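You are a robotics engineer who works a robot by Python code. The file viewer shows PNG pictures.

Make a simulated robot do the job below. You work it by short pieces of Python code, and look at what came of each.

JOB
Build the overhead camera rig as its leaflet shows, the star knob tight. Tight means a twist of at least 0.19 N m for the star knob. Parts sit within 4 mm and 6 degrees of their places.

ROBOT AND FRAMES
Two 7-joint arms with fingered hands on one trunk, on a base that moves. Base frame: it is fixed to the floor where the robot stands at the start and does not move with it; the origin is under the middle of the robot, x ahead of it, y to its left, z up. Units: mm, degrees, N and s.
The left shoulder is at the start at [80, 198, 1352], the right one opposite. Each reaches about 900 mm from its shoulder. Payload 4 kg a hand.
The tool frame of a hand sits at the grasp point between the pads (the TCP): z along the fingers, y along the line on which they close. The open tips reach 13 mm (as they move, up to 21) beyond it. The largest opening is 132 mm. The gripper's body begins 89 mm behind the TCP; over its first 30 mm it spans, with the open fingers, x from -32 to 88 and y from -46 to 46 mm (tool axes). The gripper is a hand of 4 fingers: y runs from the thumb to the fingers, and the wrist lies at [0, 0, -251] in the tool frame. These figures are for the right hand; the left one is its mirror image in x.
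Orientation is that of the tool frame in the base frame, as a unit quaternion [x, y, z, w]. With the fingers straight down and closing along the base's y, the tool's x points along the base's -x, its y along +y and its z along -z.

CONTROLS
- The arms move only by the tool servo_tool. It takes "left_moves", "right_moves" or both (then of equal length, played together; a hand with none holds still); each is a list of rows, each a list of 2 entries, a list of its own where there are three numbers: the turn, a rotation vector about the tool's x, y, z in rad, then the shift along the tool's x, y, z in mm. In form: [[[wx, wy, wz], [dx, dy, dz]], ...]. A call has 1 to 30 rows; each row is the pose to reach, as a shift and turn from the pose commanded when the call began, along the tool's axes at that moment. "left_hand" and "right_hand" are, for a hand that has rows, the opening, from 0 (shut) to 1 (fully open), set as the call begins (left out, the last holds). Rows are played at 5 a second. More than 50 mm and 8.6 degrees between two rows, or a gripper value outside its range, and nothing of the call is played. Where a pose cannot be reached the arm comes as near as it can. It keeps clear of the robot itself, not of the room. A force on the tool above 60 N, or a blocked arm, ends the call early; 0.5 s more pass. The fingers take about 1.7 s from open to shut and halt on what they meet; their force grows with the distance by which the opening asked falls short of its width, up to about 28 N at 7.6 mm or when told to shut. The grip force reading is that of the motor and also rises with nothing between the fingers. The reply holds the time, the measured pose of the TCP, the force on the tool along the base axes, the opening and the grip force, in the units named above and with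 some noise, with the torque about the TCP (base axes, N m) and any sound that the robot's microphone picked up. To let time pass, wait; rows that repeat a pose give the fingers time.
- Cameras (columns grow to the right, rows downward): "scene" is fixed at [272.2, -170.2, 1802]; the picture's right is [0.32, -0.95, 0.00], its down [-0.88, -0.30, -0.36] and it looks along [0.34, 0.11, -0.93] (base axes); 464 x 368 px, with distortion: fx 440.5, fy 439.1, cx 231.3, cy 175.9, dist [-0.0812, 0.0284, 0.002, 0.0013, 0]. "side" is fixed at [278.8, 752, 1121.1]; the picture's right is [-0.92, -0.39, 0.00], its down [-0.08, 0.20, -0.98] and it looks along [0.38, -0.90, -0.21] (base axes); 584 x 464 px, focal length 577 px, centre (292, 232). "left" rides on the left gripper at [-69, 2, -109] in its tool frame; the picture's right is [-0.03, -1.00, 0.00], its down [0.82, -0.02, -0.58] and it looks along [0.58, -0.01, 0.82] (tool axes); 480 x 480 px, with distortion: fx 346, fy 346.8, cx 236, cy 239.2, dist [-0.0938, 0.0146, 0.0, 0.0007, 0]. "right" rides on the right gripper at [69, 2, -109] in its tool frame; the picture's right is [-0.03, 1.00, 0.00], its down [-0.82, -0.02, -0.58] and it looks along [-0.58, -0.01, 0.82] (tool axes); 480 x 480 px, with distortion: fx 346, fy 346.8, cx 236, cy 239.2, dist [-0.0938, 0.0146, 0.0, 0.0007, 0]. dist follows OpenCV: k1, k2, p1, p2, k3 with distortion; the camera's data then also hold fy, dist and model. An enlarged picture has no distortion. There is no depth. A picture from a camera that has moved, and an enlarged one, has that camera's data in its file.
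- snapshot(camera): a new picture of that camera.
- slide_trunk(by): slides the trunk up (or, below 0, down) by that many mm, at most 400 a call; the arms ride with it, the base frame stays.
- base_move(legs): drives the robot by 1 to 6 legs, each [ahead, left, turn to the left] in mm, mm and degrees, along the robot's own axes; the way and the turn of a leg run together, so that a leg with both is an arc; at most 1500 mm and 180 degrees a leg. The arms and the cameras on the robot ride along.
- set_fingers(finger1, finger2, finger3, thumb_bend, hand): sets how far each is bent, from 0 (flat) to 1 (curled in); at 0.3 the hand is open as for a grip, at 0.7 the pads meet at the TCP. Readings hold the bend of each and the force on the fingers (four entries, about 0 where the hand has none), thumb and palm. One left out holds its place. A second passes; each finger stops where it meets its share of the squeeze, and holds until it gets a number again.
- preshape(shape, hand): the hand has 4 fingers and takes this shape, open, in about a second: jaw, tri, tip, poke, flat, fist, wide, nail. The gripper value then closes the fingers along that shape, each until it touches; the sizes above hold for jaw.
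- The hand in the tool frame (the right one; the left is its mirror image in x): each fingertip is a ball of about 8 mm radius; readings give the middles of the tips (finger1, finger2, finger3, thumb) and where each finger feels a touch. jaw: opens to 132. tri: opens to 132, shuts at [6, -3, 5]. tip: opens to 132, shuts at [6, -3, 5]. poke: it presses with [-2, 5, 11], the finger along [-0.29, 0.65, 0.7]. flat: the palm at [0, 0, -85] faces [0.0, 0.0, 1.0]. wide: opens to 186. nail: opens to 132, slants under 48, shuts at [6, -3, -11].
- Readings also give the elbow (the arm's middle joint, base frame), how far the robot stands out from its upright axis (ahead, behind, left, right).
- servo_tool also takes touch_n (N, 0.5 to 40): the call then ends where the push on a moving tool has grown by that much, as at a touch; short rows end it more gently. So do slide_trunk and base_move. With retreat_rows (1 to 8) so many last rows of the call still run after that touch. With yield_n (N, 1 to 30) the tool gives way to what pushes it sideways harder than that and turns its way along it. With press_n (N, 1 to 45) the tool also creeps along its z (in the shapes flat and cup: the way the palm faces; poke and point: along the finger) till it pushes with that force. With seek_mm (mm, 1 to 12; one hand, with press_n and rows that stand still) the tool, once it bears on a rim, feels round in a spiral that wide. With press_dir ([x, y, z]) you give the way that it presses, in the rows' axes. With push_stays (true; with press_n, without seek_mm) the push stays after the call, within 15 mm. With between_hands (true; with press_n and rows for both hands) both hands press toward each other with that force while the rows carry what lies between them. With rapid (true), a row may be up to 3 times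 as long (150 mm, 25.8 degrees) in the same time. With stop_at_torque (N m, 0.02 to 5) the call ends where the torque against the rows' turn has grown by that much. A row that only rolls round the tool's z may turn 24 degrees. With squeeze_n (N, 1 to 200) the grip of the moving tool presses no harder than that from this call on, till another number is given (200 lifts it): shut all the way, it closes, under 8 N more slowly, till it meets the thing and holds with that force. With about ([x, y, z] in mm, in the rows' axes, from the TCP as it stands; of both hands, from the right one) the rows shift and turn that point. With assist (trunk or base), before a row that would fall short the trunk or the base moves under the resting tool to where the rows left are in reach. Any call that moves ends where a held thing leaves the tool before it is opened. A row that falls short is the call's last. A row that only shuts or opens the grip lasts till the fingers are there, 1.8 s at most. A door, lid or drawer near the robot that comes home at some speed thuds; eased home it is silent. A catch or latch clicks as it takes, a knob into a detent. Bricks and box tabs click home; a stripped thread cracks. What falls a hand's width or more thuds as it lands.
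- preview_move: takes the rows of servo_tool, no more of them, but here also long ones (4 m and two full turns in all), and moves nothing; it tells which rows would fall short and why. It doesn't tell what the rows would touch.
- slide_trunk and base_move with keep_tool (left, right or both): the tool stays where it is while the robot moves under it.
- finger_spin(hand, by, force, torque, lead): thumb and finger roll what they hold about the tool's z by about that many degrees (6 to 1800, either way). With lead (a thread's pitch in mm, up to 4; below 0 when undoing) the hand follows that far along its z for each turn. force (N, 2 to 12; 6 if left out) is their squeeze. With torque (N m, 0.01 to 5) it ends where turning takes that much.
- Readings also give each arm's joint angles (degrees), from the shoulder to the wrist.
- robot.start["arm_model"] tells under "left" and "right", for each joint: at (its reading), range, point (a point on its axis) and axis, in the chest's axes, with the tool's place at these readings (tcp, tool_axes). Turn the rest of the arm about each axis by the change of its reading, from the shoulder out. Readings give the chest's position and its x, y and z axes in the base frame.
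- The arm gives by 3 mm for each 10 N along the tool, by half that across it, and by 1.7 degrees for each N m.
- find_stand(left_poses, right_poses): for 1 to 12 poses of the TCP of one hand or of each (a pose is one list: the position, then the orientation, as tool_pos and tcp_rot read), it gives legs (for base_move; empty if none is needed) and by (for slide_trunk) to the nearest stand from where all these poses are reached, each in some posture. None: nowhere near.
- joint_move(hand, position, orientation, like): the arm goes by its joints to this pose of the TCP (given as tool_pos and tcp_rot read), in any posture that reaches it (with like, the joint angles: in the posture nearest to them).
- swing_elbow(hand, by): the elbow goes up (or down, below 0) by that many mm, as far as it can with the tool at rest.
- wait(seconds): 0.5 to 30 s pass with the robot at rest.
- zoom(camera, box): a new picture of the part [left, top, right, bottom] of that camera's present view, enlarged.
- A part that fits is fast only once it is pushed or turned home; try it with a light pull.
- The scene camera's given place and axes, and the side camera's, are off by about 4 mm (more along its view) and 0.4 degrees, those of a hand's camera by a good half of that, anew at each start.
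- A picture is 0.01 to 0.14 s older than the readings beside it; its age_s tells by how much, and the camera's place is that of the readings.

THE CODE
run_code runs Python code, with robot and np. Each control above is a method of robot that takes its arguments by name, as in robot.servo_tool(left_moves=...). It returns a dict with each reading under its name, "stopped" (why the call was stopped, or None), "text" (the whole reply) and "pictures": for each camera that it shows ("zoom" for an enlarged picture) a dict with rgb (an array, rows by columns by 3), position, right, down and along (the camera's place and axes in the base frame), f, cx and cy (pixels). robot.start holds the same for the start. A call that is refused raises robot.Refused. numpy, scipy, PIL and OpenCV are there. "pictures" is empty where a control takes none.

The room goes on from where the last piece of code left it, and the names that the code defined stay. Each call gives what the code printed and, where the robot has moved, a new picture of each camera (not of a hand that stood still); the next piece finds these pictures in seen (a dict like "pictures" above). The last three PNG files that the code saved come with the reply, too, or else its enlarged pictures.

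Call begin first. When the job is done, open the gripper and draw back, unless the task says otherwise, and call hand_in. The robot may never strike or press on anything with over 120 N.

Request:
begin()

```text
The code runs in /workdir/runs/start0.
time: 0.0
left_tool_pos: [366.6, 129.5, 1010.3]
left_tcp_rot: [0.0, 1.0, 0.0, 0.0]
left_force: [0.2, -0.3, 0.8]
left_moment: [-0.02, 0.0, -0.01]
left_width: 131.9
left_finger_force: 0.1
left_shape: jaw
left_bend: [0.3, 0.3, 0.3, 0.3]
left_finger forces: [0.1, 0.0, 0.1, 0.0, 0.1, 0.1]
left_fingertips: [[-17.7, 74.4, 4.8], [18.3, 73.8, 5.1], [18.2, -73.5, 4.4], [-18.1, -73.7, 5.4]]
left_joint angles: [-13.4, -52.5, 95.1, 75.4, 106.3, 163.4, -150.3]
left_elbow: [86.0, 197.8, 1150.7]
right_tool_pos: [359.2, -147.7, 1010.5]
right_tcp_rot: [0.0, 1.0, 0.0, 0.001]
right_force: [-0.1, 0.0, -0.6]
right_moment: [0.0, 0.0, -0.03]
right_width: 131.7
right_finger_force: 0.1
right_shape: jaw
right_bend: [0.3, 0.3, 0.3, 0.3]
right_finger forces: [0.0, 0.0, 0.0, 0.0, 0.0, 0.0]
right_fingertips: [[17.9, 74.4, 4.9], [-18.6, 74.4, 5.0], [-18.2, -74.0, 5.1], [18.8, -74.3, 4.6]]
right_joint angles: [-10.0, -55.5, 95.1, 78.5, 105.8, 163.9, 25.9]
right_elbow: [75.2, -198.1, 1147.3]
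trunk travel left (down, up): [-761.0, 79.0]
robot x, y, heading: [0.9, -2.5, -0.1]
stands out: [461.0, 275.0, 293.0, 283.0]
chest position: [0.5, 0.2, 1351.6]
chest axes: [[1.0, 0.0, -0.0009], [0.0, 1.0, 0.0], [0.0009, 0.0, 1.0]]
at 0 s; pictures: scene, right, left, side
```

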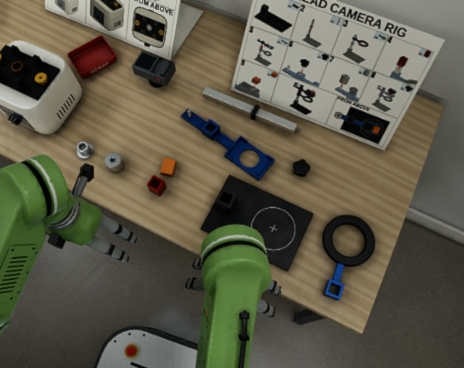

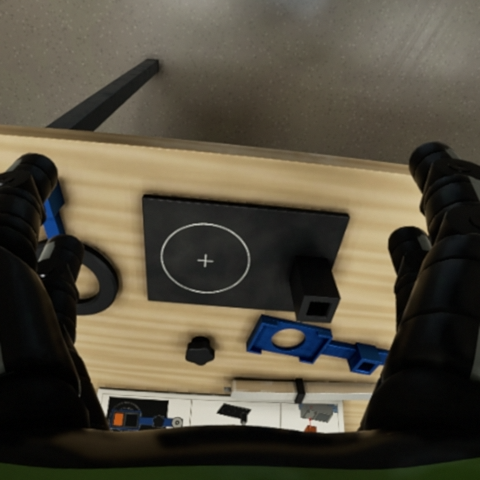

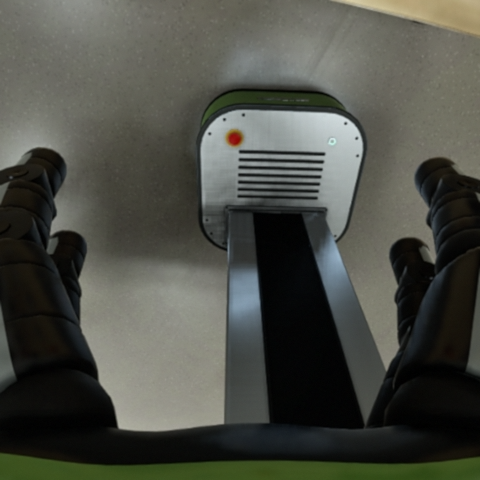

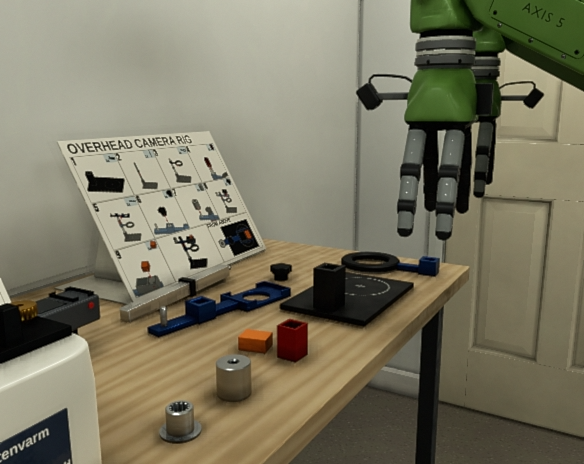

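```python
from PIL import Image
import cv2
def save(p,name):
    Image.fromarray(p['rgb']).save(name)
r=robot.zoom(camera='scene',box=[225,0,450,160]); save(r['pictures']['zoom'],'z1.png')
print({k:v for k,v in r['pictures']['zoom'].items() if k!='rgb'}, r['pictures']['zoom']['rgb'].shape)
r=robot.zoom(camera='side',box=[50,120,280,310]); save(r['pictures']['zoom'],'z2.png')
print(robot.start['arm_model'])
print(robot.start.keys())
```

```text
{'position': array([ 272.2, -170.2, 1802. ]), 'right': array([ 0.3211, -0.947 ,  0.    ]), 'down': array([-0.8844, -0.2999, -0.3577]), 'along': array([ 0.3388,  0.1149, -0.9338]), 'f': 882.2, 'cx': 12.9, 'cy': 385.3, 'age_s': 0.045} (374, 464, 3)
{'left': {'at': [-13.37, -52.52, 95.11, 75.44, 106.34, 163.39, -150.29], 'range': [[-107.0, 107.0], [-66.0, 124.0], [-26.0, 95.0], [2.0, 147.0], [-164.0, 164.0], [-164.0, 164.0], [-172.0, 172.0]], 'point': [[78.7, 197.6, 100.2], [78.8, 197.6, 0.2], [-50.7, 228.4, -102.1], [85.7, 196.0, -201.2], [186.0, 172.1, -187.1], [364.1, 129.8, -89.4], [364.3, 129.7, -159.4]], 'axis': [[-0.0009, 0.0, 1.0], [-0.2313, -0.9729, -0.0002], [-0.2313, -0.9729, -0.0002], [-0.2313, -0.9729, -0.0002], [-0.8584, 0.2041, -0.4707], [-0.7535, 0.4294, 0.4978], [-0.0023, 0.0014, 1.0]], 'slides': [False, False, False, False, False, False, False], 'tcp': [364.7, 129.4, -340.8], 'tool_axes': [[-1.0, -0.0006, -0.0023], [-0.0006, 1.0, -0.0014], [0.0023, -0.0014, -1.0]]}, 'right': {'at': [-10.04, -55.51, 95.05, 78.54, 105.84, 163.87, 25.88], 'range': [[-107.0, 107.0], [-66.0, 124.0], [-26.0, 95.0], [2.0, 147.0], [-164.0, 164.0], [-164.0, 164.0], [-172.0, 172.0]], 'point': [[78.7, -197.5, 100.3], [78.8, -197.5, 0.2], [-57.4, -221.6, -95.0], [75.4, -198.1, -201.5], [176.9, -180.1, -187.2], [357.0, -148.2, -89.4], [357.1, -148.2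, -159.4]], 'axis': [[0.0009, 0.0, -1.0], [0.1744, -0.9847, 0.0002], [0.1744, -0.9847, 0.0002], [0.1744, -0.9847, 0.0002], [0.8683, 0.1539, 0.4715], [0.7799, 0.378, -0.4989], [0.0015, 0.0003, -1.0]], 'slides': [False, False, False, False, False, False, False], 'tcp': [357.4, -148.1, -340.7], 'tool_axes': [[-1.0, 0.0002, -0.0015], [0.0002, 1.0, 0.0003], [0.0015, 0.0003, -1.0]]}}
dict_keys(['stopped', 'text', 'time', 'left_tool_pos', 'left_tcp_rot', 'left_force', 'left_moment', 'left_width', 'left_finger_force', 'left_shape', 'left_bend', 'left_finger forces', 'left_fingertips', 'left_joint angles', 'left_elbow', 'right_tool_pos', 'right_tcp_rot', 'right_force', 'right_moment', 'right_width', 'right_finger_force', 'right_shape', 'right_bend', 'right_finger forces', 'right_fingertips', 'right_joint angles', 'right_elbow', 'trunk travel left (down, up)', 'robot x, y, heading', 'stands out', 'chest position', 'chest axes', 'pictures', 'arm_model'])
at 0 s; pictures: z1.png, z2.png
```

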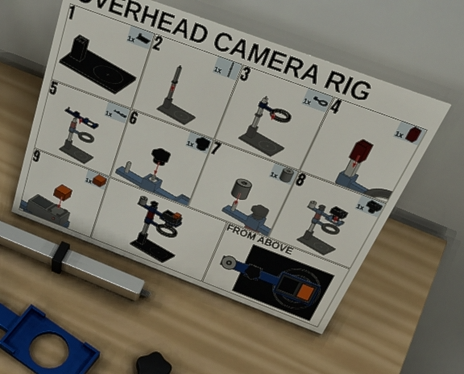

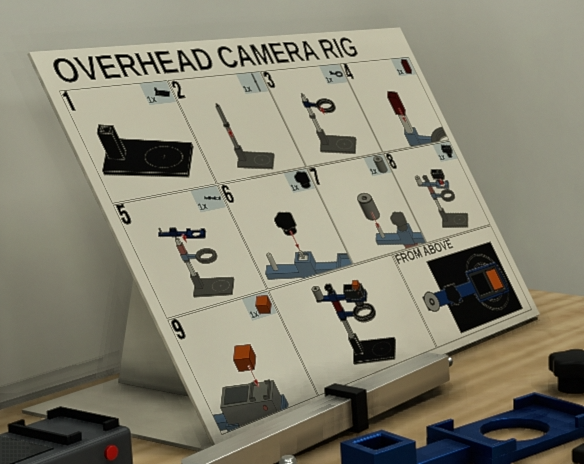

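```python
def Z(cam,box,name=None):
    r=robot.zoom(camera=cam,box=[int(b) for b in box]); p=r['pictures']['zoom']
    if name: save(p,name)
    return p
def mont(ims,name,cols=2,scale=1):
    ims=[i['rgb'] if isinstance(i,dict) else i for i in ims]
    h=max(i.shape[0] for i in ims); w=max(i.shape[1] for i in ims)
    rows=(len(ims)+cols-1)//cols
    M=np.zeros((rows*h,cols*w,3),np.uint8)
    for k,i in enumerate(ims):
        M[(k//cols)*h:(k//cols)*h+i.shape[0],(k%cols)*w:(k%cols)*w+i.shape[1]]=i
    if scale!=1: M=cv2.resize(M,None,fx=scale,fy=scale,interpolation=cv2.INTER_CUBIC)
    Image.fromarray(M).save(name)
ims=[Z('scene',[x,y,x+78,y+62]) for x,y in [(245,-0),(290,8),(330,18),(365,30)]]
mont(ims,'a.png',scale=1.3)
ims=[Z('scene',[x,y,x+78,y+62]) for x,y in [(235,30),(280,42),(315,52),(355,62)]]
mont(ims,'b.png',scale=1.3)
ims=[Z('scene',[x,y,x+78,y+62]) for x,y in [(225,60),(265,70),(325,90),(125,35)]]
mont(ims,'c.png',scale=1.3)
```

```text
at 0 s; pictures: a.png, b.png, c.png
```

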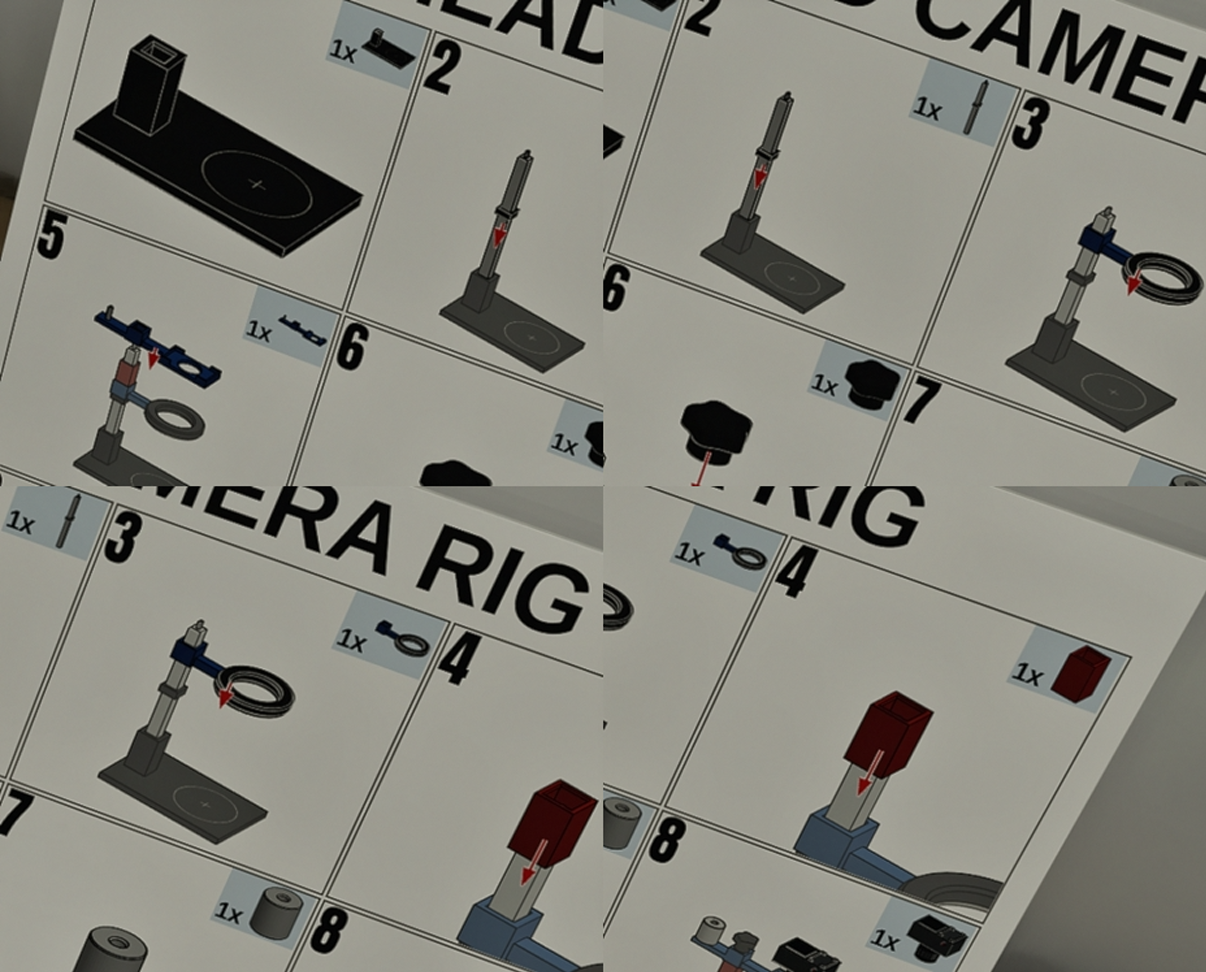

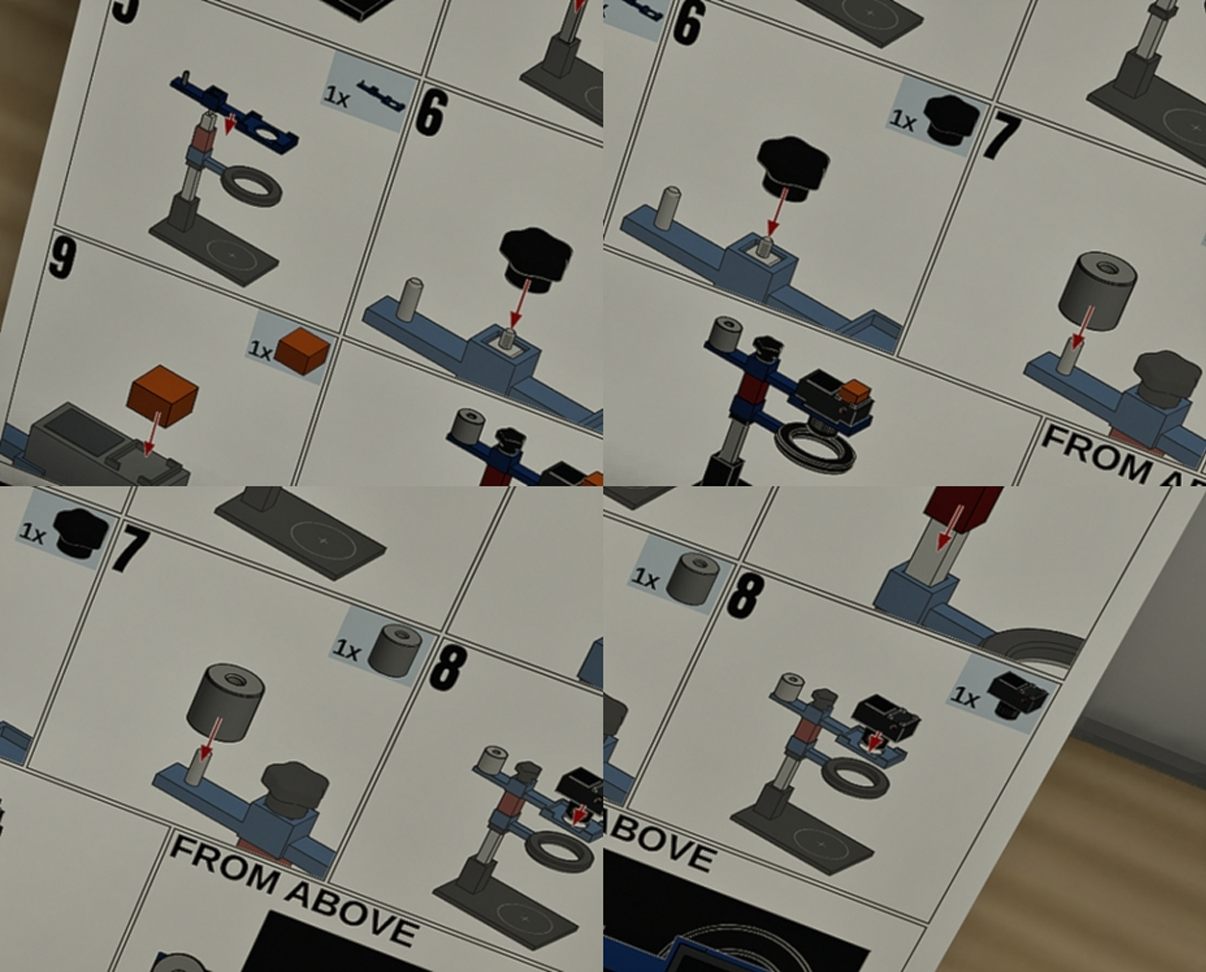

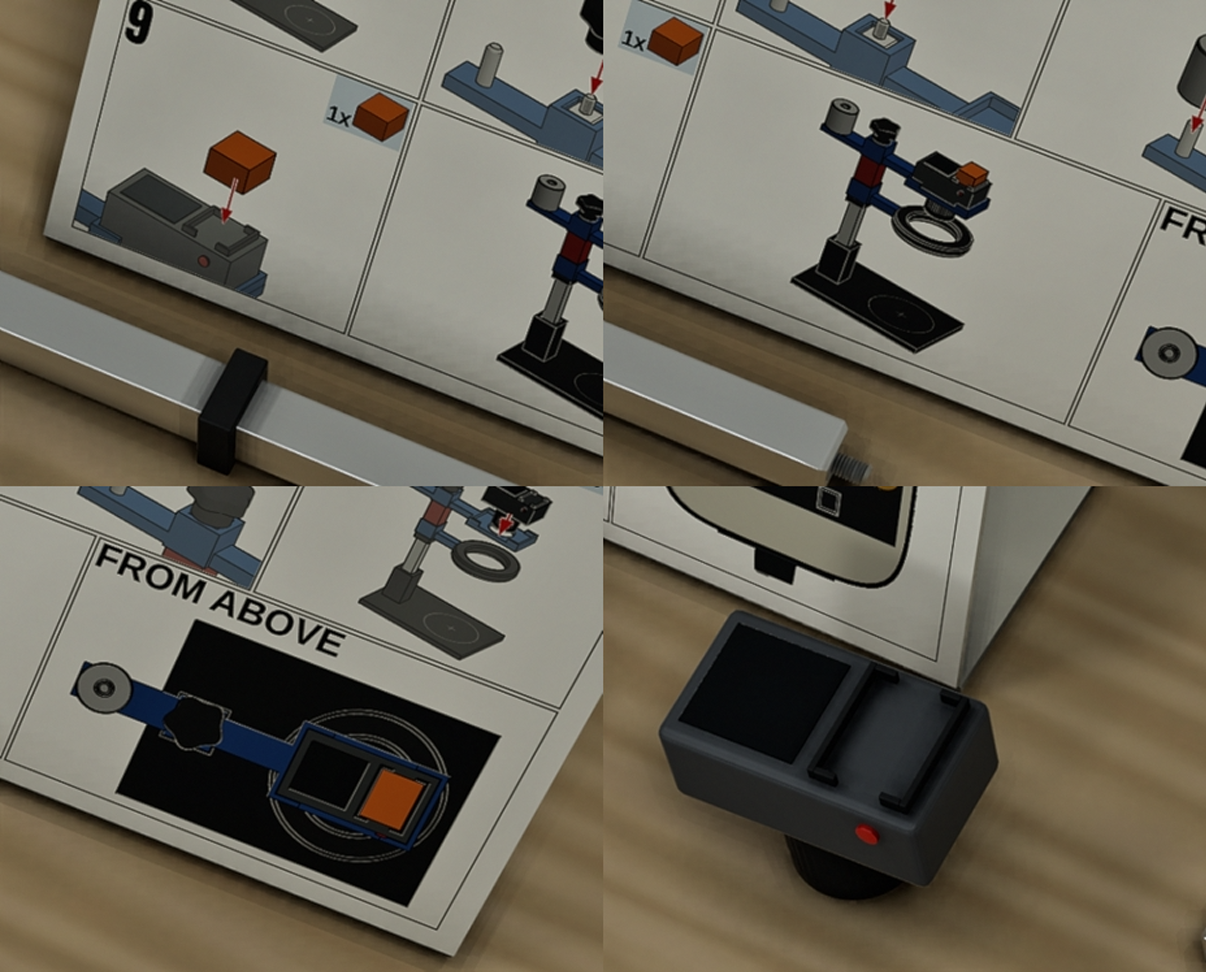

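```python
ims=[Z('scene',b) for b in [(170,75,320,195),(185,160,335,280),(290,195,420,310),(60,125,190,225)]]
mont(ims,'a.png',scale=1.3)
ims=[Z('side',b) for b in [(110,240,310,380),(260,220,460,360),(150,300,330,460),(0,250,150,370)]]
mont(ims,'b.png',scale=1.1)
ims=[Z('scene',b) for b in [(0,0,200,160),(0,0,464,368)]]
mont(ims,'c.png',scale=1.4)
```

```text
at 0 s; pictures: a.png, b.png, c.png
```

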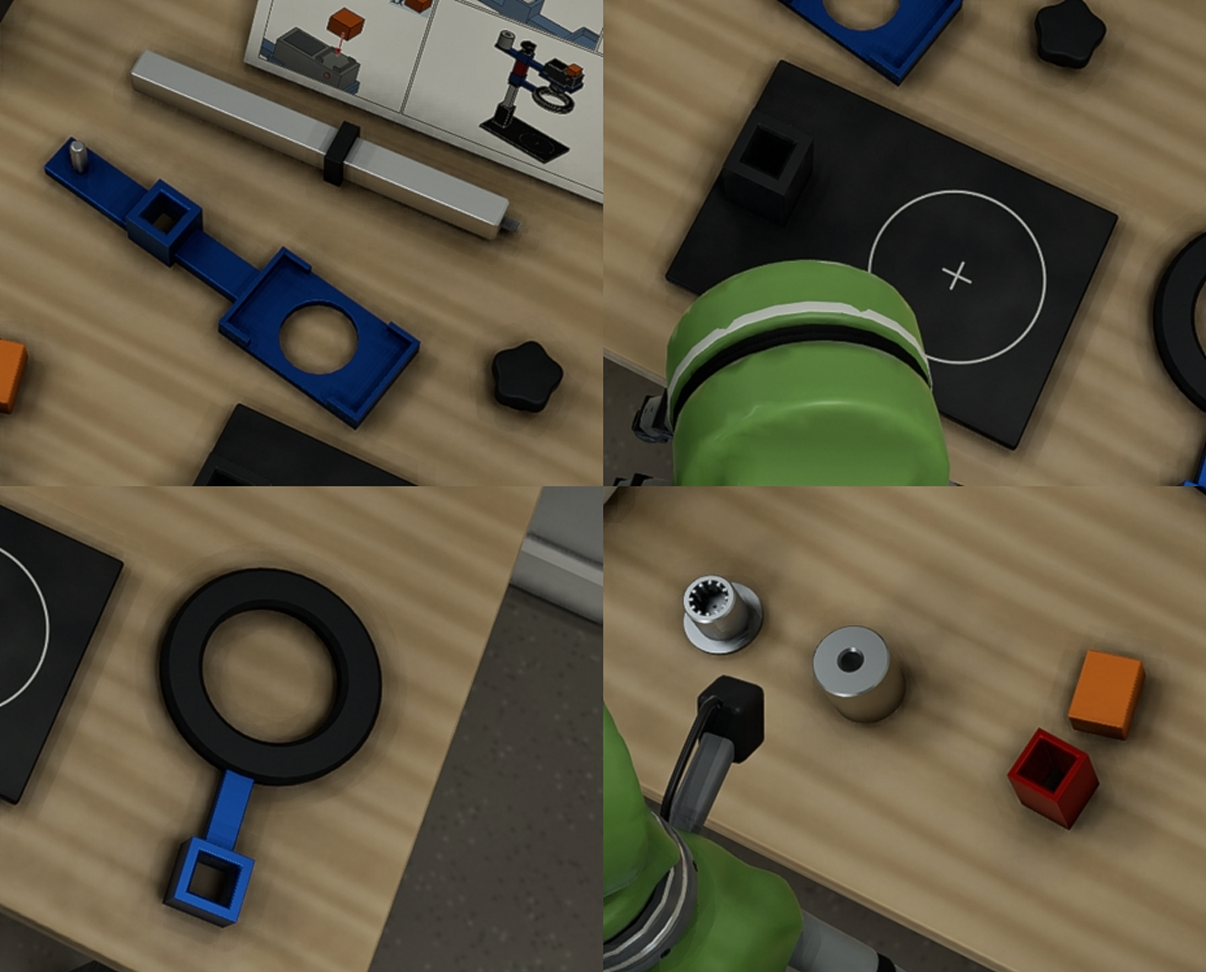

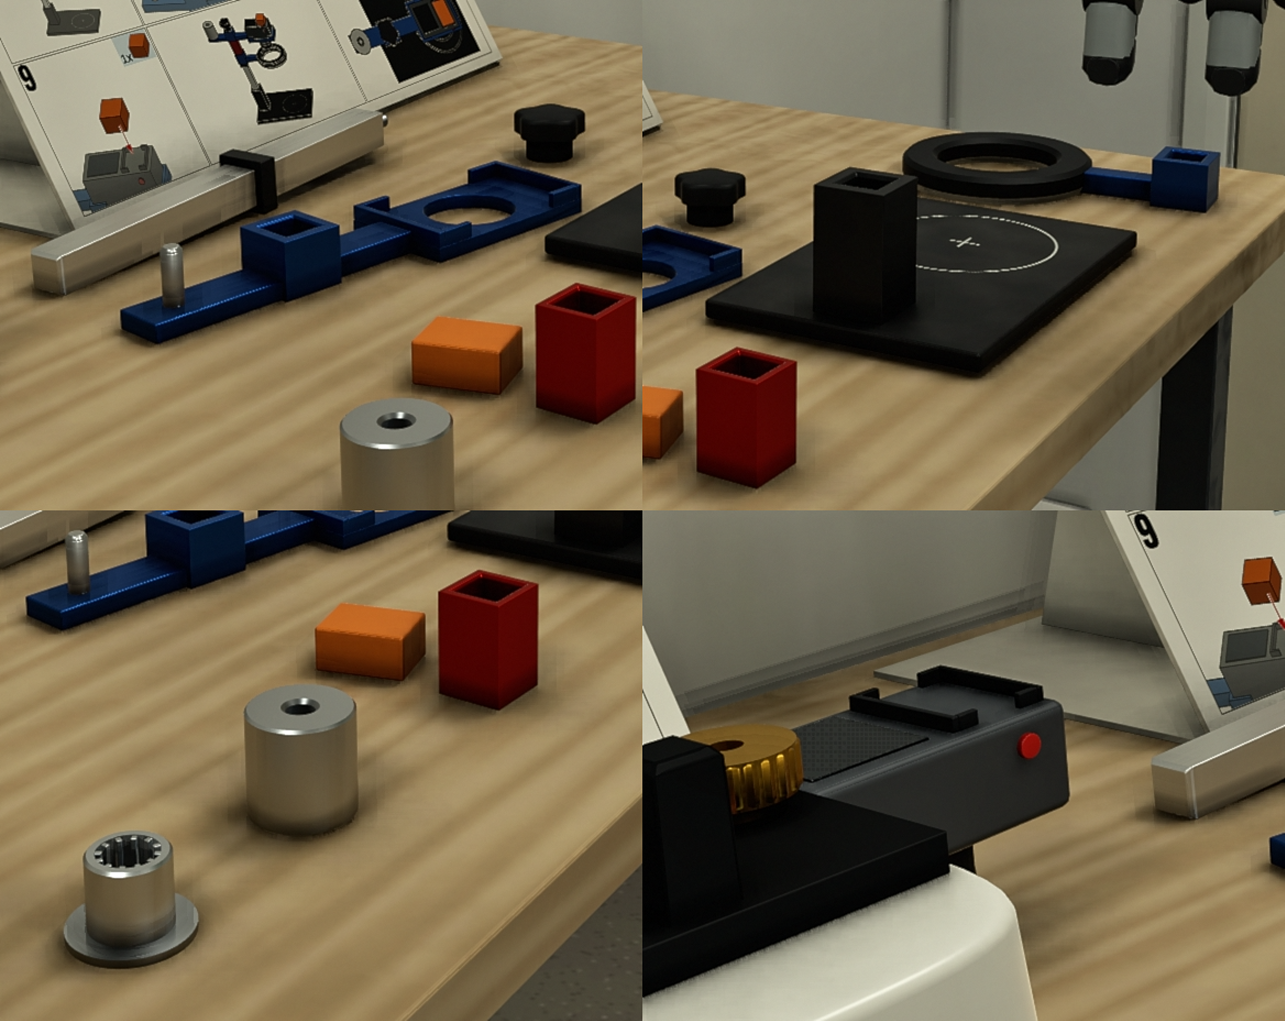

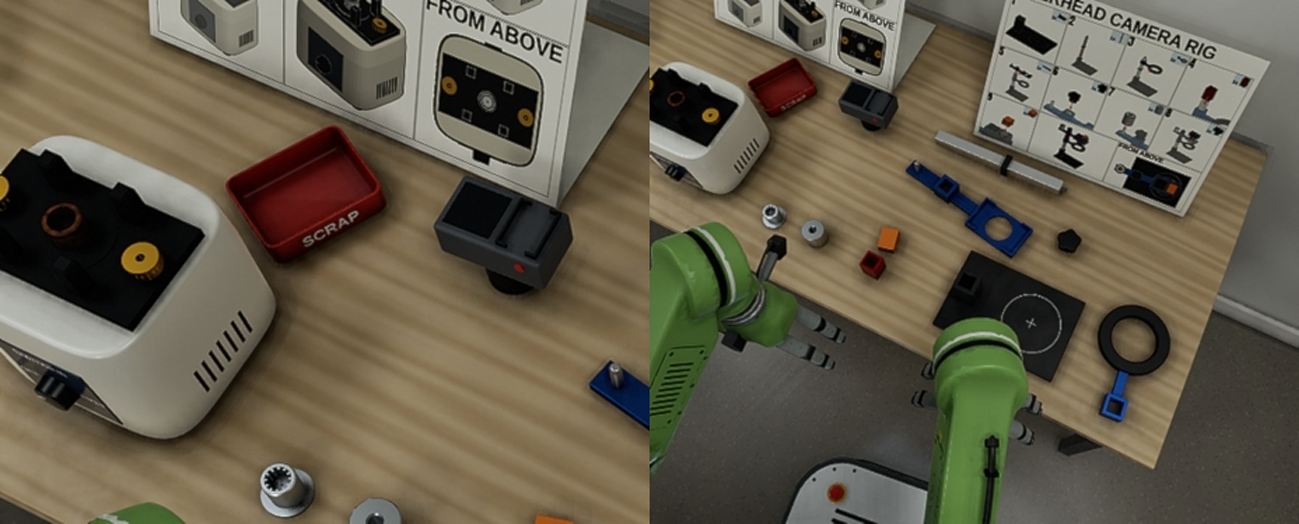

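```python
from scipy.spatial.transform import Rotation as Rot
np.set_printoptions(precision=2,suppress=True,linewidth=150)
def ray(p,u,v):
    f=p['f']; fy=p.get('fy',f)
    if p.get('dist') is not None and np.any(np.array(p['dist'])!=0):
        K=np.array([[f,0,p['cx']],[0,fy,p['cy']],[0,0,1.]])
        x,y=cv2.undistortPoints(np.array([[[u,v]]],float),K,np.array(p['dist'],float))[0,0]
    else: x=(u-p['cx'])/f; y=(v-p['cy'])/fy
    d=x*np.array(p['right'])+y*np.array(p['down'])+np.array(p['along'])
    return np.array(p['position'],float),d/np.linalg.norm(d)
def onz(p,u,v,z):
    o,d=ray(p,u,v); return o+d*(z-o[2])/d[2]
def tri(*obs):
    A=np.zeros((3,3));b=np.zeros(3);rs=[]
    for p,u,v in obs:
        o,d=ray(p,u,v);M=np.eye(3)-np.outer(d,d);A+=M;b+=M@o;rs.append((o,M))
    X=np.linalg.solve(A,b)
    return X,np.array([np.linalg.norm(M@(X-o)) for o,M in rs])
def proj(p,X):
    X=np.atleast_2d(np.array(X,float))-np.array(p['position'])
    x=X@np.array(p['right']);y=X@np.array(p['down']);z=X@np.array(p['along'])
    x=x/z;y=y/z
    if p.get('dist') is not None:
        k1,k2,p1,p2,k3=p['dist'];r2=x*x+y*y;k=1+k1*r2+k2*r2**2+k3*r2**3
        x,y=x*k+2*p1*x*y+p2*(r2+2*x*x),y*k+p1*(r2+2*y*y)+2*p2*x*y
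    return np.squeeze(np.stack([p['f']*x+p['cx'],p.get('fy',p['f'])*y+p['cy']],1))
def ZP(cam,X,half,full=None):
    # zoom about a 3D point; half = half width in px
    p=full or robot.snapshot(camera=cam)['pictures'][cam]
    u,v=proj(p,X);H,W=p['rgb'].shape[:2];hv=half*H/W
    u=np.clip(u,half,W-half);v=np.clip(v,hv,H-hv)
    return Z(cam,[round(u-half),round(v-hv),round(u+half),round(v+hv)])
def grid(p,scale=2,step=50,gain=1.0,gamma=1.0):
    im=p['rgb'] if isinstance(p,dict) else p
    im=np.clip(255*(im/255.*gain)**gamma,0,255).astype(np.uint8)
    im=cv2.resize(im,None,fx=scale,fy=scale,interpolation=cv2.INTER_CUBIC)
    H,W=im.shape[:2]
    for x in range(0,int(W/scale),step):
        X=int(round((x+.5)*scale-.5))
        cv2.line(im,(X,0),(X,8),(255,255,0),1);cv2.putText(im,str(x),(X+2,20),0,0.4,(255,255,0),1)
    for y in range(0,int(H/scale),step):
        Y=int(round((y+.5)*scale-.5))
        cv2.line(im,(0,Y),(8,Y),(255,255,0),1);cv2.putText(im,str(y),(10,Y+4),0,0.4,(255,255,0),1)
    return im
print({k:v for k,v in robot.start['pictures']['scene'].items() if k!='rgb'})
S1=Z('scene',[190,165,268,227]);D1=Z('side',[275,250,375,330])
S2=Z('scene',[95,140,185,211]);D2=Z('side',[205,310,325,405])
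mont([grid(S1,1,gamma=.6),grid(D1,1,gamma=.6),grid(S2,1),grid(D2,1)],'a.png')
```

```text
{'position': array([ 272.2, -170.2, 1802. ]), 'right': array([ 0.32, -0.95,  0.  ]), 'down': array([-0.88, -0.3 , -0.36]), 'along': array([ 0.34,  0.11, -0.93]), 'f': 440.5, 'cx': 231.3, 'cy': 175.9, 'fy': 439.1, 'dist': array([-0.08,  0.03,  0.  ,  0.  ,  0.  ]), 'model': 'radial', 'age_s': 0.045}
at 0 s; pictures: a.png
```

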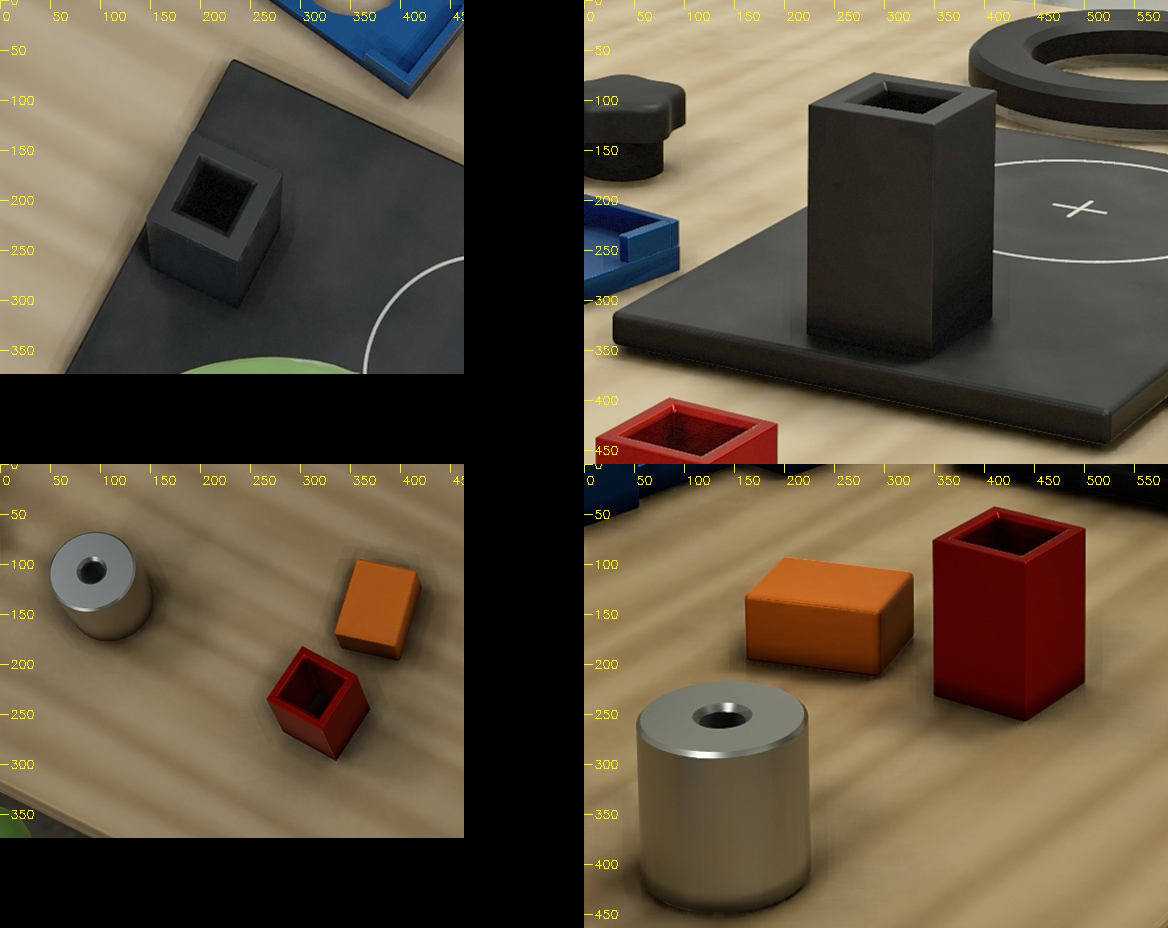

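```python
for a,b in [((193,131),(225,104)),((281,168),(289,72)),((235,252),(411,90)),((147,214),(349,124)),((233,60),(30,312))]:
    print(tri((S1,*a),(D1,*b)))
print('red')
for a,b in [((303,183),(349,76)),((357,213),(412,43)),((322,264),(501,64)),((267,235),(441,95)),((336,295),(501,219))]:
    print(tri((S2,*a),(D2,*b)))
print('cw',tri((S2,92,107),(D2,138,251)))
print('orange')
for a,b in [((357,96),(162,133)),((418,108),(201,94)),((399,183),(329,108)),((336,170),(295,147))]:
    print(tri((S2,*a),(D2,*b)))
S3=Z('scene',[175,80,265,152]);S4=Z('scene',[220,110,320,190]);S5=Z('scene',[305,205,405,305]);S6=Z('scene',[120,35,198,97])
mont([grid(x,1.4,gamma=.7) for x in (S3,S4,S5,S6)],'a.png')
D3=Z('side',[115,260,235,355]);D4=Z('side',[195,245,315,340]);D5=Z('side',[335,220,455,315]);D6=Z('side',[20,260,140,355])
mont([grid(x,1,gamma=.7) for x in (D3,D4,D5,D6)],'b.png')
```

```text
(array([578.32, -45.75, 879.14]), array([1.8, 1.8]))
(array([574.11, -81.84, 879.56]), array([1.03, 1.03]))
(array([537.55, -76.23, 879.93]), array([0.91, 0.91]))
(array([542.02, -40.4 , 879.24]), array([1.76, 1.76]))
(array([633.53, -42.39, 814.84]), array([1.83, 1.83]))
red
(array([564.96, 120.35, 847.83]), array([1.84, 1.84]))
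(array([559.32,  91.53, 847.74]), array([1.83, 1.83]))
(array([531.33,  97.17, 848.03]), array([1.75, 1.75]))
(array([536.29, 125.85, 848.97]), array([2.1, 2.1]))
(array([531.  ,  97.38, 804.13]), array([1.72, 1.72]))
cw (array([569.21, 228.63, 844.18]), array([1.4, 1.4]))
orange
(array([621.4 , 120.37, 822.94]), array([1.33, 1.33]))
(array([624.95,  90.64, 822.71]), array([1.25, 1.25]))
(array([587.13,  85.42, 822.36]), array([1.78, 1.78]))
(array([583.34, 115.6 , 823.18]), array([1.66, 1.66]))
at 0 s; pictures: a.png, b.png
```

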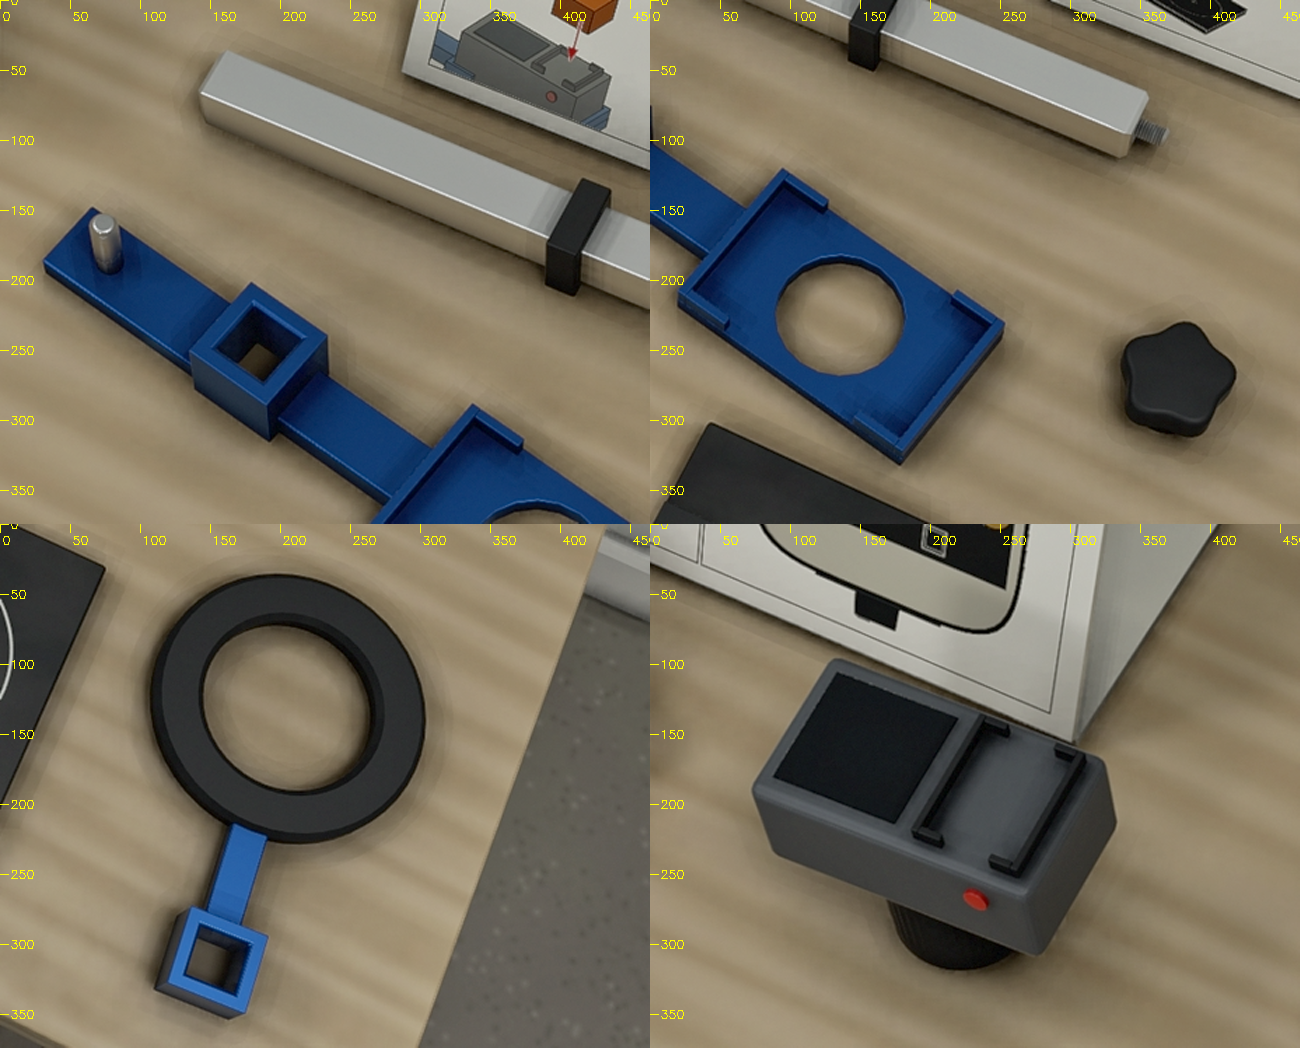

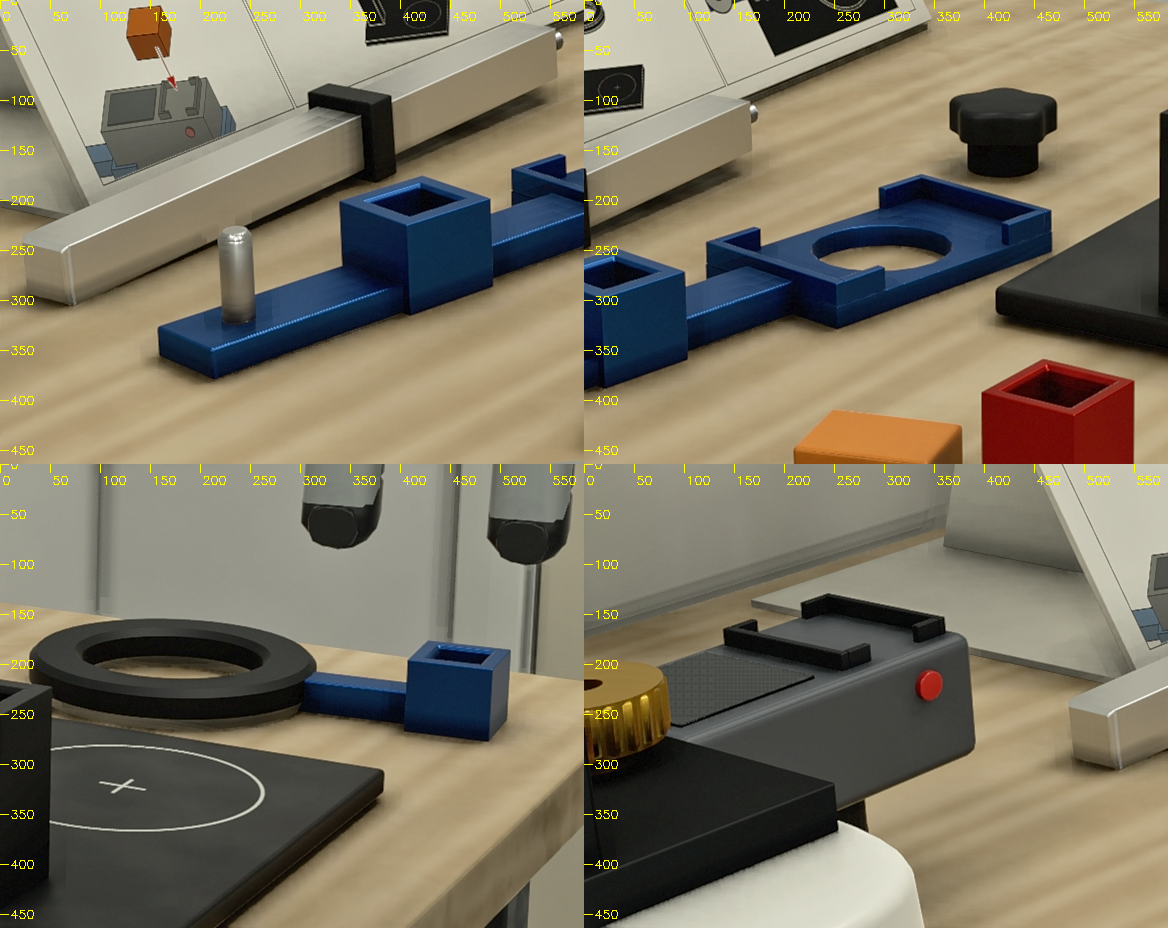

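```python
def g(x,y,ox=0,oy=0,s=1.4): return ((x-ox+.5)/s-.5,(y-oy+.5)/s-.5)
print('arm sleeve')
for a,b in [((251,283),(340,201)),((327,334),(422,177)),((266,400),(490,198)),((190,349),(407,223)),((103,223),(235,231)),((45,260),(213,349)),((93,208),(159,327))]:
    print(tri((S3,*g(*a)),(D3,*b)))
print('post')
for a,b in [((226,52),(25,238)),((200,92),(70,250)),((546,240),(380,95)),((583,179),(308,93)),((610,190),(330,86)),((574,251),(391,93))]:
    print(tri((S3,*g(*a)),(D3,*b)))
print('post top',tri((S4,*g(1127,135,650)),(D4,749-584,100)),tri((S4,*g(1165,136,650)),(D4,754-584,113)))
print('cradle')
for a,b in [((783,169),(707,243)),((1004,323),(920,176)),((900,452),(1051,209)),((678,295),(836,286)),((840,315),(881,247))]:
    print(tri((S4,*g(*a,650)),(D4,b[0]-584,b[1])))
print('knob',tri((S4,*g(1178,372,650)),(D4,1003-584,100)))
print('ring sleeve')
for a,b in [((190,907),(406,657)),((267,936),(428,641)),((247,1004),(510,649)),((169,975),(490,666)),((287,700),(173,644))]:
    print(tri((S5,*g(*a,0,524)),(D5,b[0],b[1]-464)))
print('cam')
for a,b in [((975,899),(929,685)),((895,822),(814,678)),((1020,866),(944,617)),((1085,757),(827,595)),((978,716),(724,629))]:
    print(tri((S6,*g(*a,650,524)),(D6,b[0]-584,b[1]-464)))
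for a in [(833,657),(1103,760),(1027,887),(751,788)]: print(onz(S6,*g(*a,650,524),872))
print(tri((S5,*g(105,568,0,524)),(D5,0,0)))
print('base',onz(S5,*g(105,568,0,524),814),onz(S1,233,60,814))
```

```text
arm sleeve
(array([751.37,  49.29, 833.15]), array([0.49, 0.49]))
(array([741.24,  17.92, 832.66]), array([0.33, 0.33]))
(array([710.09,  29.  , 833.45]), array([0., 0.]))
(array([720.28,  60.28, 833.85]), array([0.45, 0.45]))
(array([752.34, 103.48, 841.31]), array([0.06, 0.06]))
(array([745.76, 125.56, 813.72]), array([0.06, 0.06]))
(array([770.94, 117.  , 813.43]), array([0.06, 0.06]))
post
(array([840.59,  91.24, 822.96]), array([0.58, 0.58]))
(array([821.55,  94.18, 822.93]), array([1., 1.]))
(array([796.76, -43.15, 836.81]), array([0.83, 0.83]))
(array([827.75, -46.91, 832.24]), array([0.36, 0.36]))
(array([826.03, -57.4 , 832.33]), array([0.12, 0.12]))
(array([797.89, -53.03, 834.29]), array([0.11, 0.11]))
post top (array([ 788.87, -156.81,  831.89]), array([1.44, 1.44])) (array([ 796.34, -171.08,  822.85]), array([0.05, 0.05]))
cradle
(array([738.99, -35.97, 818.5 ]), array([0.82, 0.82]))
(array([ 705.73, -134.43,  817.91]), array([1.51, 1.51]))
(array([ 644.  , -112.92,  819.18]), array([2.12, 2.12]))
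(array([677.78, -14.58, 817.99]), array([2.04, 2.04]))
(array([691.94, -74.45, 811.07]), array([1.51, 1.51]))
knob (array([ 702.22, -201.23,  829.93]), array([1.49, 1.49]))
ring sleeve
(array([ 468.15, -329.91,  833.64]), array([3.89, 3.89]))
(array([ 466.41, -363.82,  832.35]), array([3.15, 3.15]))
(array([ 435.09, -362.45,  832.96]), array([1.63, 1.63]))
(array([ 436.72, -328.57,  834.01]), array([2.46, 2.46]))
(array([ 569.42, -350.07,  823.9 ]), array([2.44, 2.44]))
cam
(array([796.52, 198.97, 869.88]), array([0.87, 0.87]))
(array([807.95, 227.91, 879.91]), array([1.34, 1.34]))
(array([803.25, 184.7 , 883.94]), array([1.3, 1.3]))
(array([846.84, 181.15, 883.36]), array([0.63, 0.63]))
(array([849.02, 216.78, 884.38]), array([1.18, 1.18]))
[863.95 273.94 872.  ]
[855.38 180.26 872.  ]
[805.25 185.35 872.  ]
[811.15 278.85 872.  ]
(array([ 592.27, -246.25,  911.05]), array([21.46, 21.46]))
base [ 602.85 -259.9   814.  ] [631.95 -42.85 814.  ]
at 0 s; pictures: none, as the robot has not moved
```

```python
LAST=dict(robot.start)
def upd(r):
    global LAST
    if 'right_tool_pos' in r or 'left_tool_pos' in r: LAST.update({k:v for k,v in r.items()})
    return r
def pose(h): return np.array(LAST[h+'_tool_pos'],float),Rot.from_quat(LAST[h+'_tcp_rot']).as_matrix()
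def st(h,r=None):
    r=r or LAST
    p,R=pose(h)
    print(h,'t',r.get('time'),'stop:',r.get('stopped'),'| pos',p,'x',R[:,0].round(3).tolist(),'z',R[:,2].round(3).tolist(),'\n   F',r.get(h+'_force'),'M',r.get(h+'_moment'),'w',r.get(h+'_width'),'gf',r.get(h+'_finger_force'),'ff',r.get(h+'_finger forces'),'q',r.get(h+'_joint angles'))
def Rdown(yaw):
    # fingers down, tool x pointing at heading yaw (deg)
    a=np.radians(yaw);x=np.array([np.cos(a),np.sin(a),0]);z=np.array([0,0,-1.]);return np.stack([x,np.cross(z,x),z],1)
def Rxz(x,z):
    z=np.array(z,float);z/=np.linalg.norm(z);x=np.array(x,float);x-=z*(x@z);x/=np.linalg.norm(x);return np.stack([x,np.cross(z,x),z],1)
def Q(R): return Rot.from_matrix(R).as_quat().tolist()
def hd(a): return np.array([np.cos(np.radians(a)),np.sin(np.radians(a)),0])
for s in ['tri','tip','nail','wide','jaw']:
    r=upd(robot.preshape(shape=s,hand='left'))
    print(s,r['left_fingertips'],r['left_bend'],r['left_width'])
print(r['text'])
sc=robot.start['pictures']['scene']
print(onz(sc,365,333,804),onz(sc,180,244,804),onz(sc,0,155,804),onz(sc,445,100,804))
print('leaflet',onz(sc,232,90,804),onz(sc,384,150,804),tri((sc,444,40),(robot.start['pictures']['side'],210,131)))
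print('leaflet2',onz(S6,*g(1075,741,650,524),804))
```

```text
tri [[-17.7, 74.4, 4.8], [18.3, 73.8, 5.1], [18.2, -73.5, 4.4], [-18.1, -73.7, 5.4]] [0.3, 0.3, 0.3, 0.3] 131.9
tip [[-17.7, 74.4, 4.8], [18.3, 73.8, 5.1], [18.2, -73.5, 4.4], [-18.1, -73.7, 5.4]] [0.3, 0.3, 0.3, 0.3] 131.9
nail [[-17.7, 74.4, 4.8], [18.3, 73.8, 5.1], [18.2, -73.5, 4.4], [-18.1, -73.7, 5.4]] [0.3, 0.3, 0.3, 0.3] 131.9
wide [[-18.0, 100.9, -12.2], [17.6, 101.4, -11.3], [18.2, -101.4, -12.0], [-17.9, -99.8, -14.4]] [0.04, 0.04, 0.04, 0.0] 182.5
jaw [[-18.4, 74.8, 5.1], [17.9, 75.5, 5.3], [18.3, -75.2, 5.5], [-18.1, -74.5, 5.0]] [0.29, 0.29, 0.29, 0.17] 132.0
time: 4.5
left_tool_pos: [366.5, 129.2, 1009.8]
left_tcp_rot: [0.0, 1.0, 0.0, 0.0]
left_force: [0.0, 0.1, 0.0]
left_moment: [0.01, 0.03, 0.0]
left_width: 132.0
left_finger_force: 0.1
left_shape: jaw
left_bend: [0.29, 0.29, 0.29, 0.17]
left_finger forces: [0.1, 0.1, 0.0, 0.0, 0.0, 0.1]
left_fingertips: [[-18.4, 74.8, 5.1], [17.9, 75.5, 5.3], [18.3, -75.2, 5.5], [-18.1, -74.5, 5.0]]
left_joint angles: [-13.4, -52.4, 95.0, 75.4, 106.3, 163.4, -150.2]
left_elbow: [86.0, 197.8, 1150.7]
right_tool_pos: [359.1, -148.1, 1010.1]
right_tcp_rot: [0.0, 1.0, 0.0, 0.0]
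right_force: [-1.0, 0.0, 0.4]
right_moment: [0.03, 0.02, 0.01]
right_width: 131.7
right_finger_force: 0.1
right_shape: jaw
right_bend: [0.3, 0.3, 0.3, 0.3]
right_finger forces: [0.0, 0.1, 0.0, 0.0, 0.0, 0.0]
right_fingertips: [[17.9, 74.4, 4.9], [-18.6, 74.4, 5.0], [-18.2, -74.0, 5.1], [18.8, -74.3, 4.6]]
right_joint angles: [-10.0, -55.5, 95.0, 78.5, 105.9, 163.8, 25.8]
right_elbow: [75.2, -198.1, 1147.3]
trunk travel left (down, up): [-761.0, 79.0]
robot x, y, heading: [0.9, -2.5, -0.1]
stands out: [461.0, 275.0, 294.0, 283.0]
chest position: [0.5, 0.3, 1351.6]
chest axes: [[1.0, 0.0, -0.0009], [0.0, 1.0, 0.0], [0.0009, 0.0, 1.0]]
[ 381.89 -437.91  804.  ] [437.44  10.27 804.  ] [500.67 525.82 804.  ] [1021.98 -514.52  804.  ]
leaflet [865.15  29.   804.  ] [ 823.42 -387.11  804.  ] (array([ 969.24, -401.54, 1067.42]), array([0.54, 0.54]))
leaflet2 [902.02 217.4  804.  ]
at 4 s; pictures: scene, side
```

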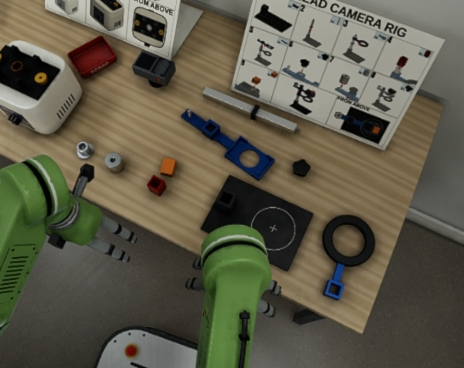

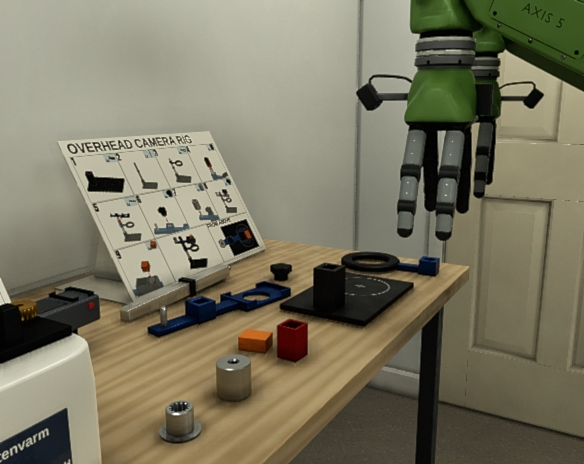

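```python
Z0=[[0,0,0],[0,0,0]]
ims=[]
for s in ['jaw','tri','tip','nail']:
    r=upd(robot.preshape(shape=s,hand='left'))
    for w in [0.5,0.25,0.1]:
        r=upd(robot.servo_tool(left_moves=[Z0]*2,left_hand=w))
        print(s,w,r['left_fingertips'],r['left_bend'],r['left_width'],r['time'])
        if w==0.25: ims.append(Z('side',[350,100,530,245])); ims.append(r['pictures']['left'])
    r=upd(robot.servo_tool(left_moves=[Z0]*2,left_hand=1))
r=upd(robot.preshape(shape='jaw',hand='left'))
mont(ims[:4],'a.png');mont(ims[4:],'b.png')
```

```text
jaw 0.5 [[-17.7, 40.3, 6.5], [18.3, 40.4, 6.1], [18.0, -41.8, 4.5], [-17.6, -40.7, 6.1]] [0.5, 0.5, 0.5, 0.5] 65.7 8.1
jaw 0.25 [[-18.2, 23.2, 6.1], [18.1, 22.9, 4.7], [18.0, -23.2, 4.8], [-17.4, -24.0, 5.7]] [0.61, 0.61, 0.61, 0.61] 31.5 9.3
Traceback (most recent call last):
  File "code8", line 8, in <module>
    if w==0.25: ims.append(Z('side',[350,100,530,245])); ims.append(r['pictures']['left'])
                                                                    ~~~~~~~~~~~~~^^^^^^^^
KeyError: 'left'
at 9 s; pictures: scene, left, side, 047_zoom.png
```

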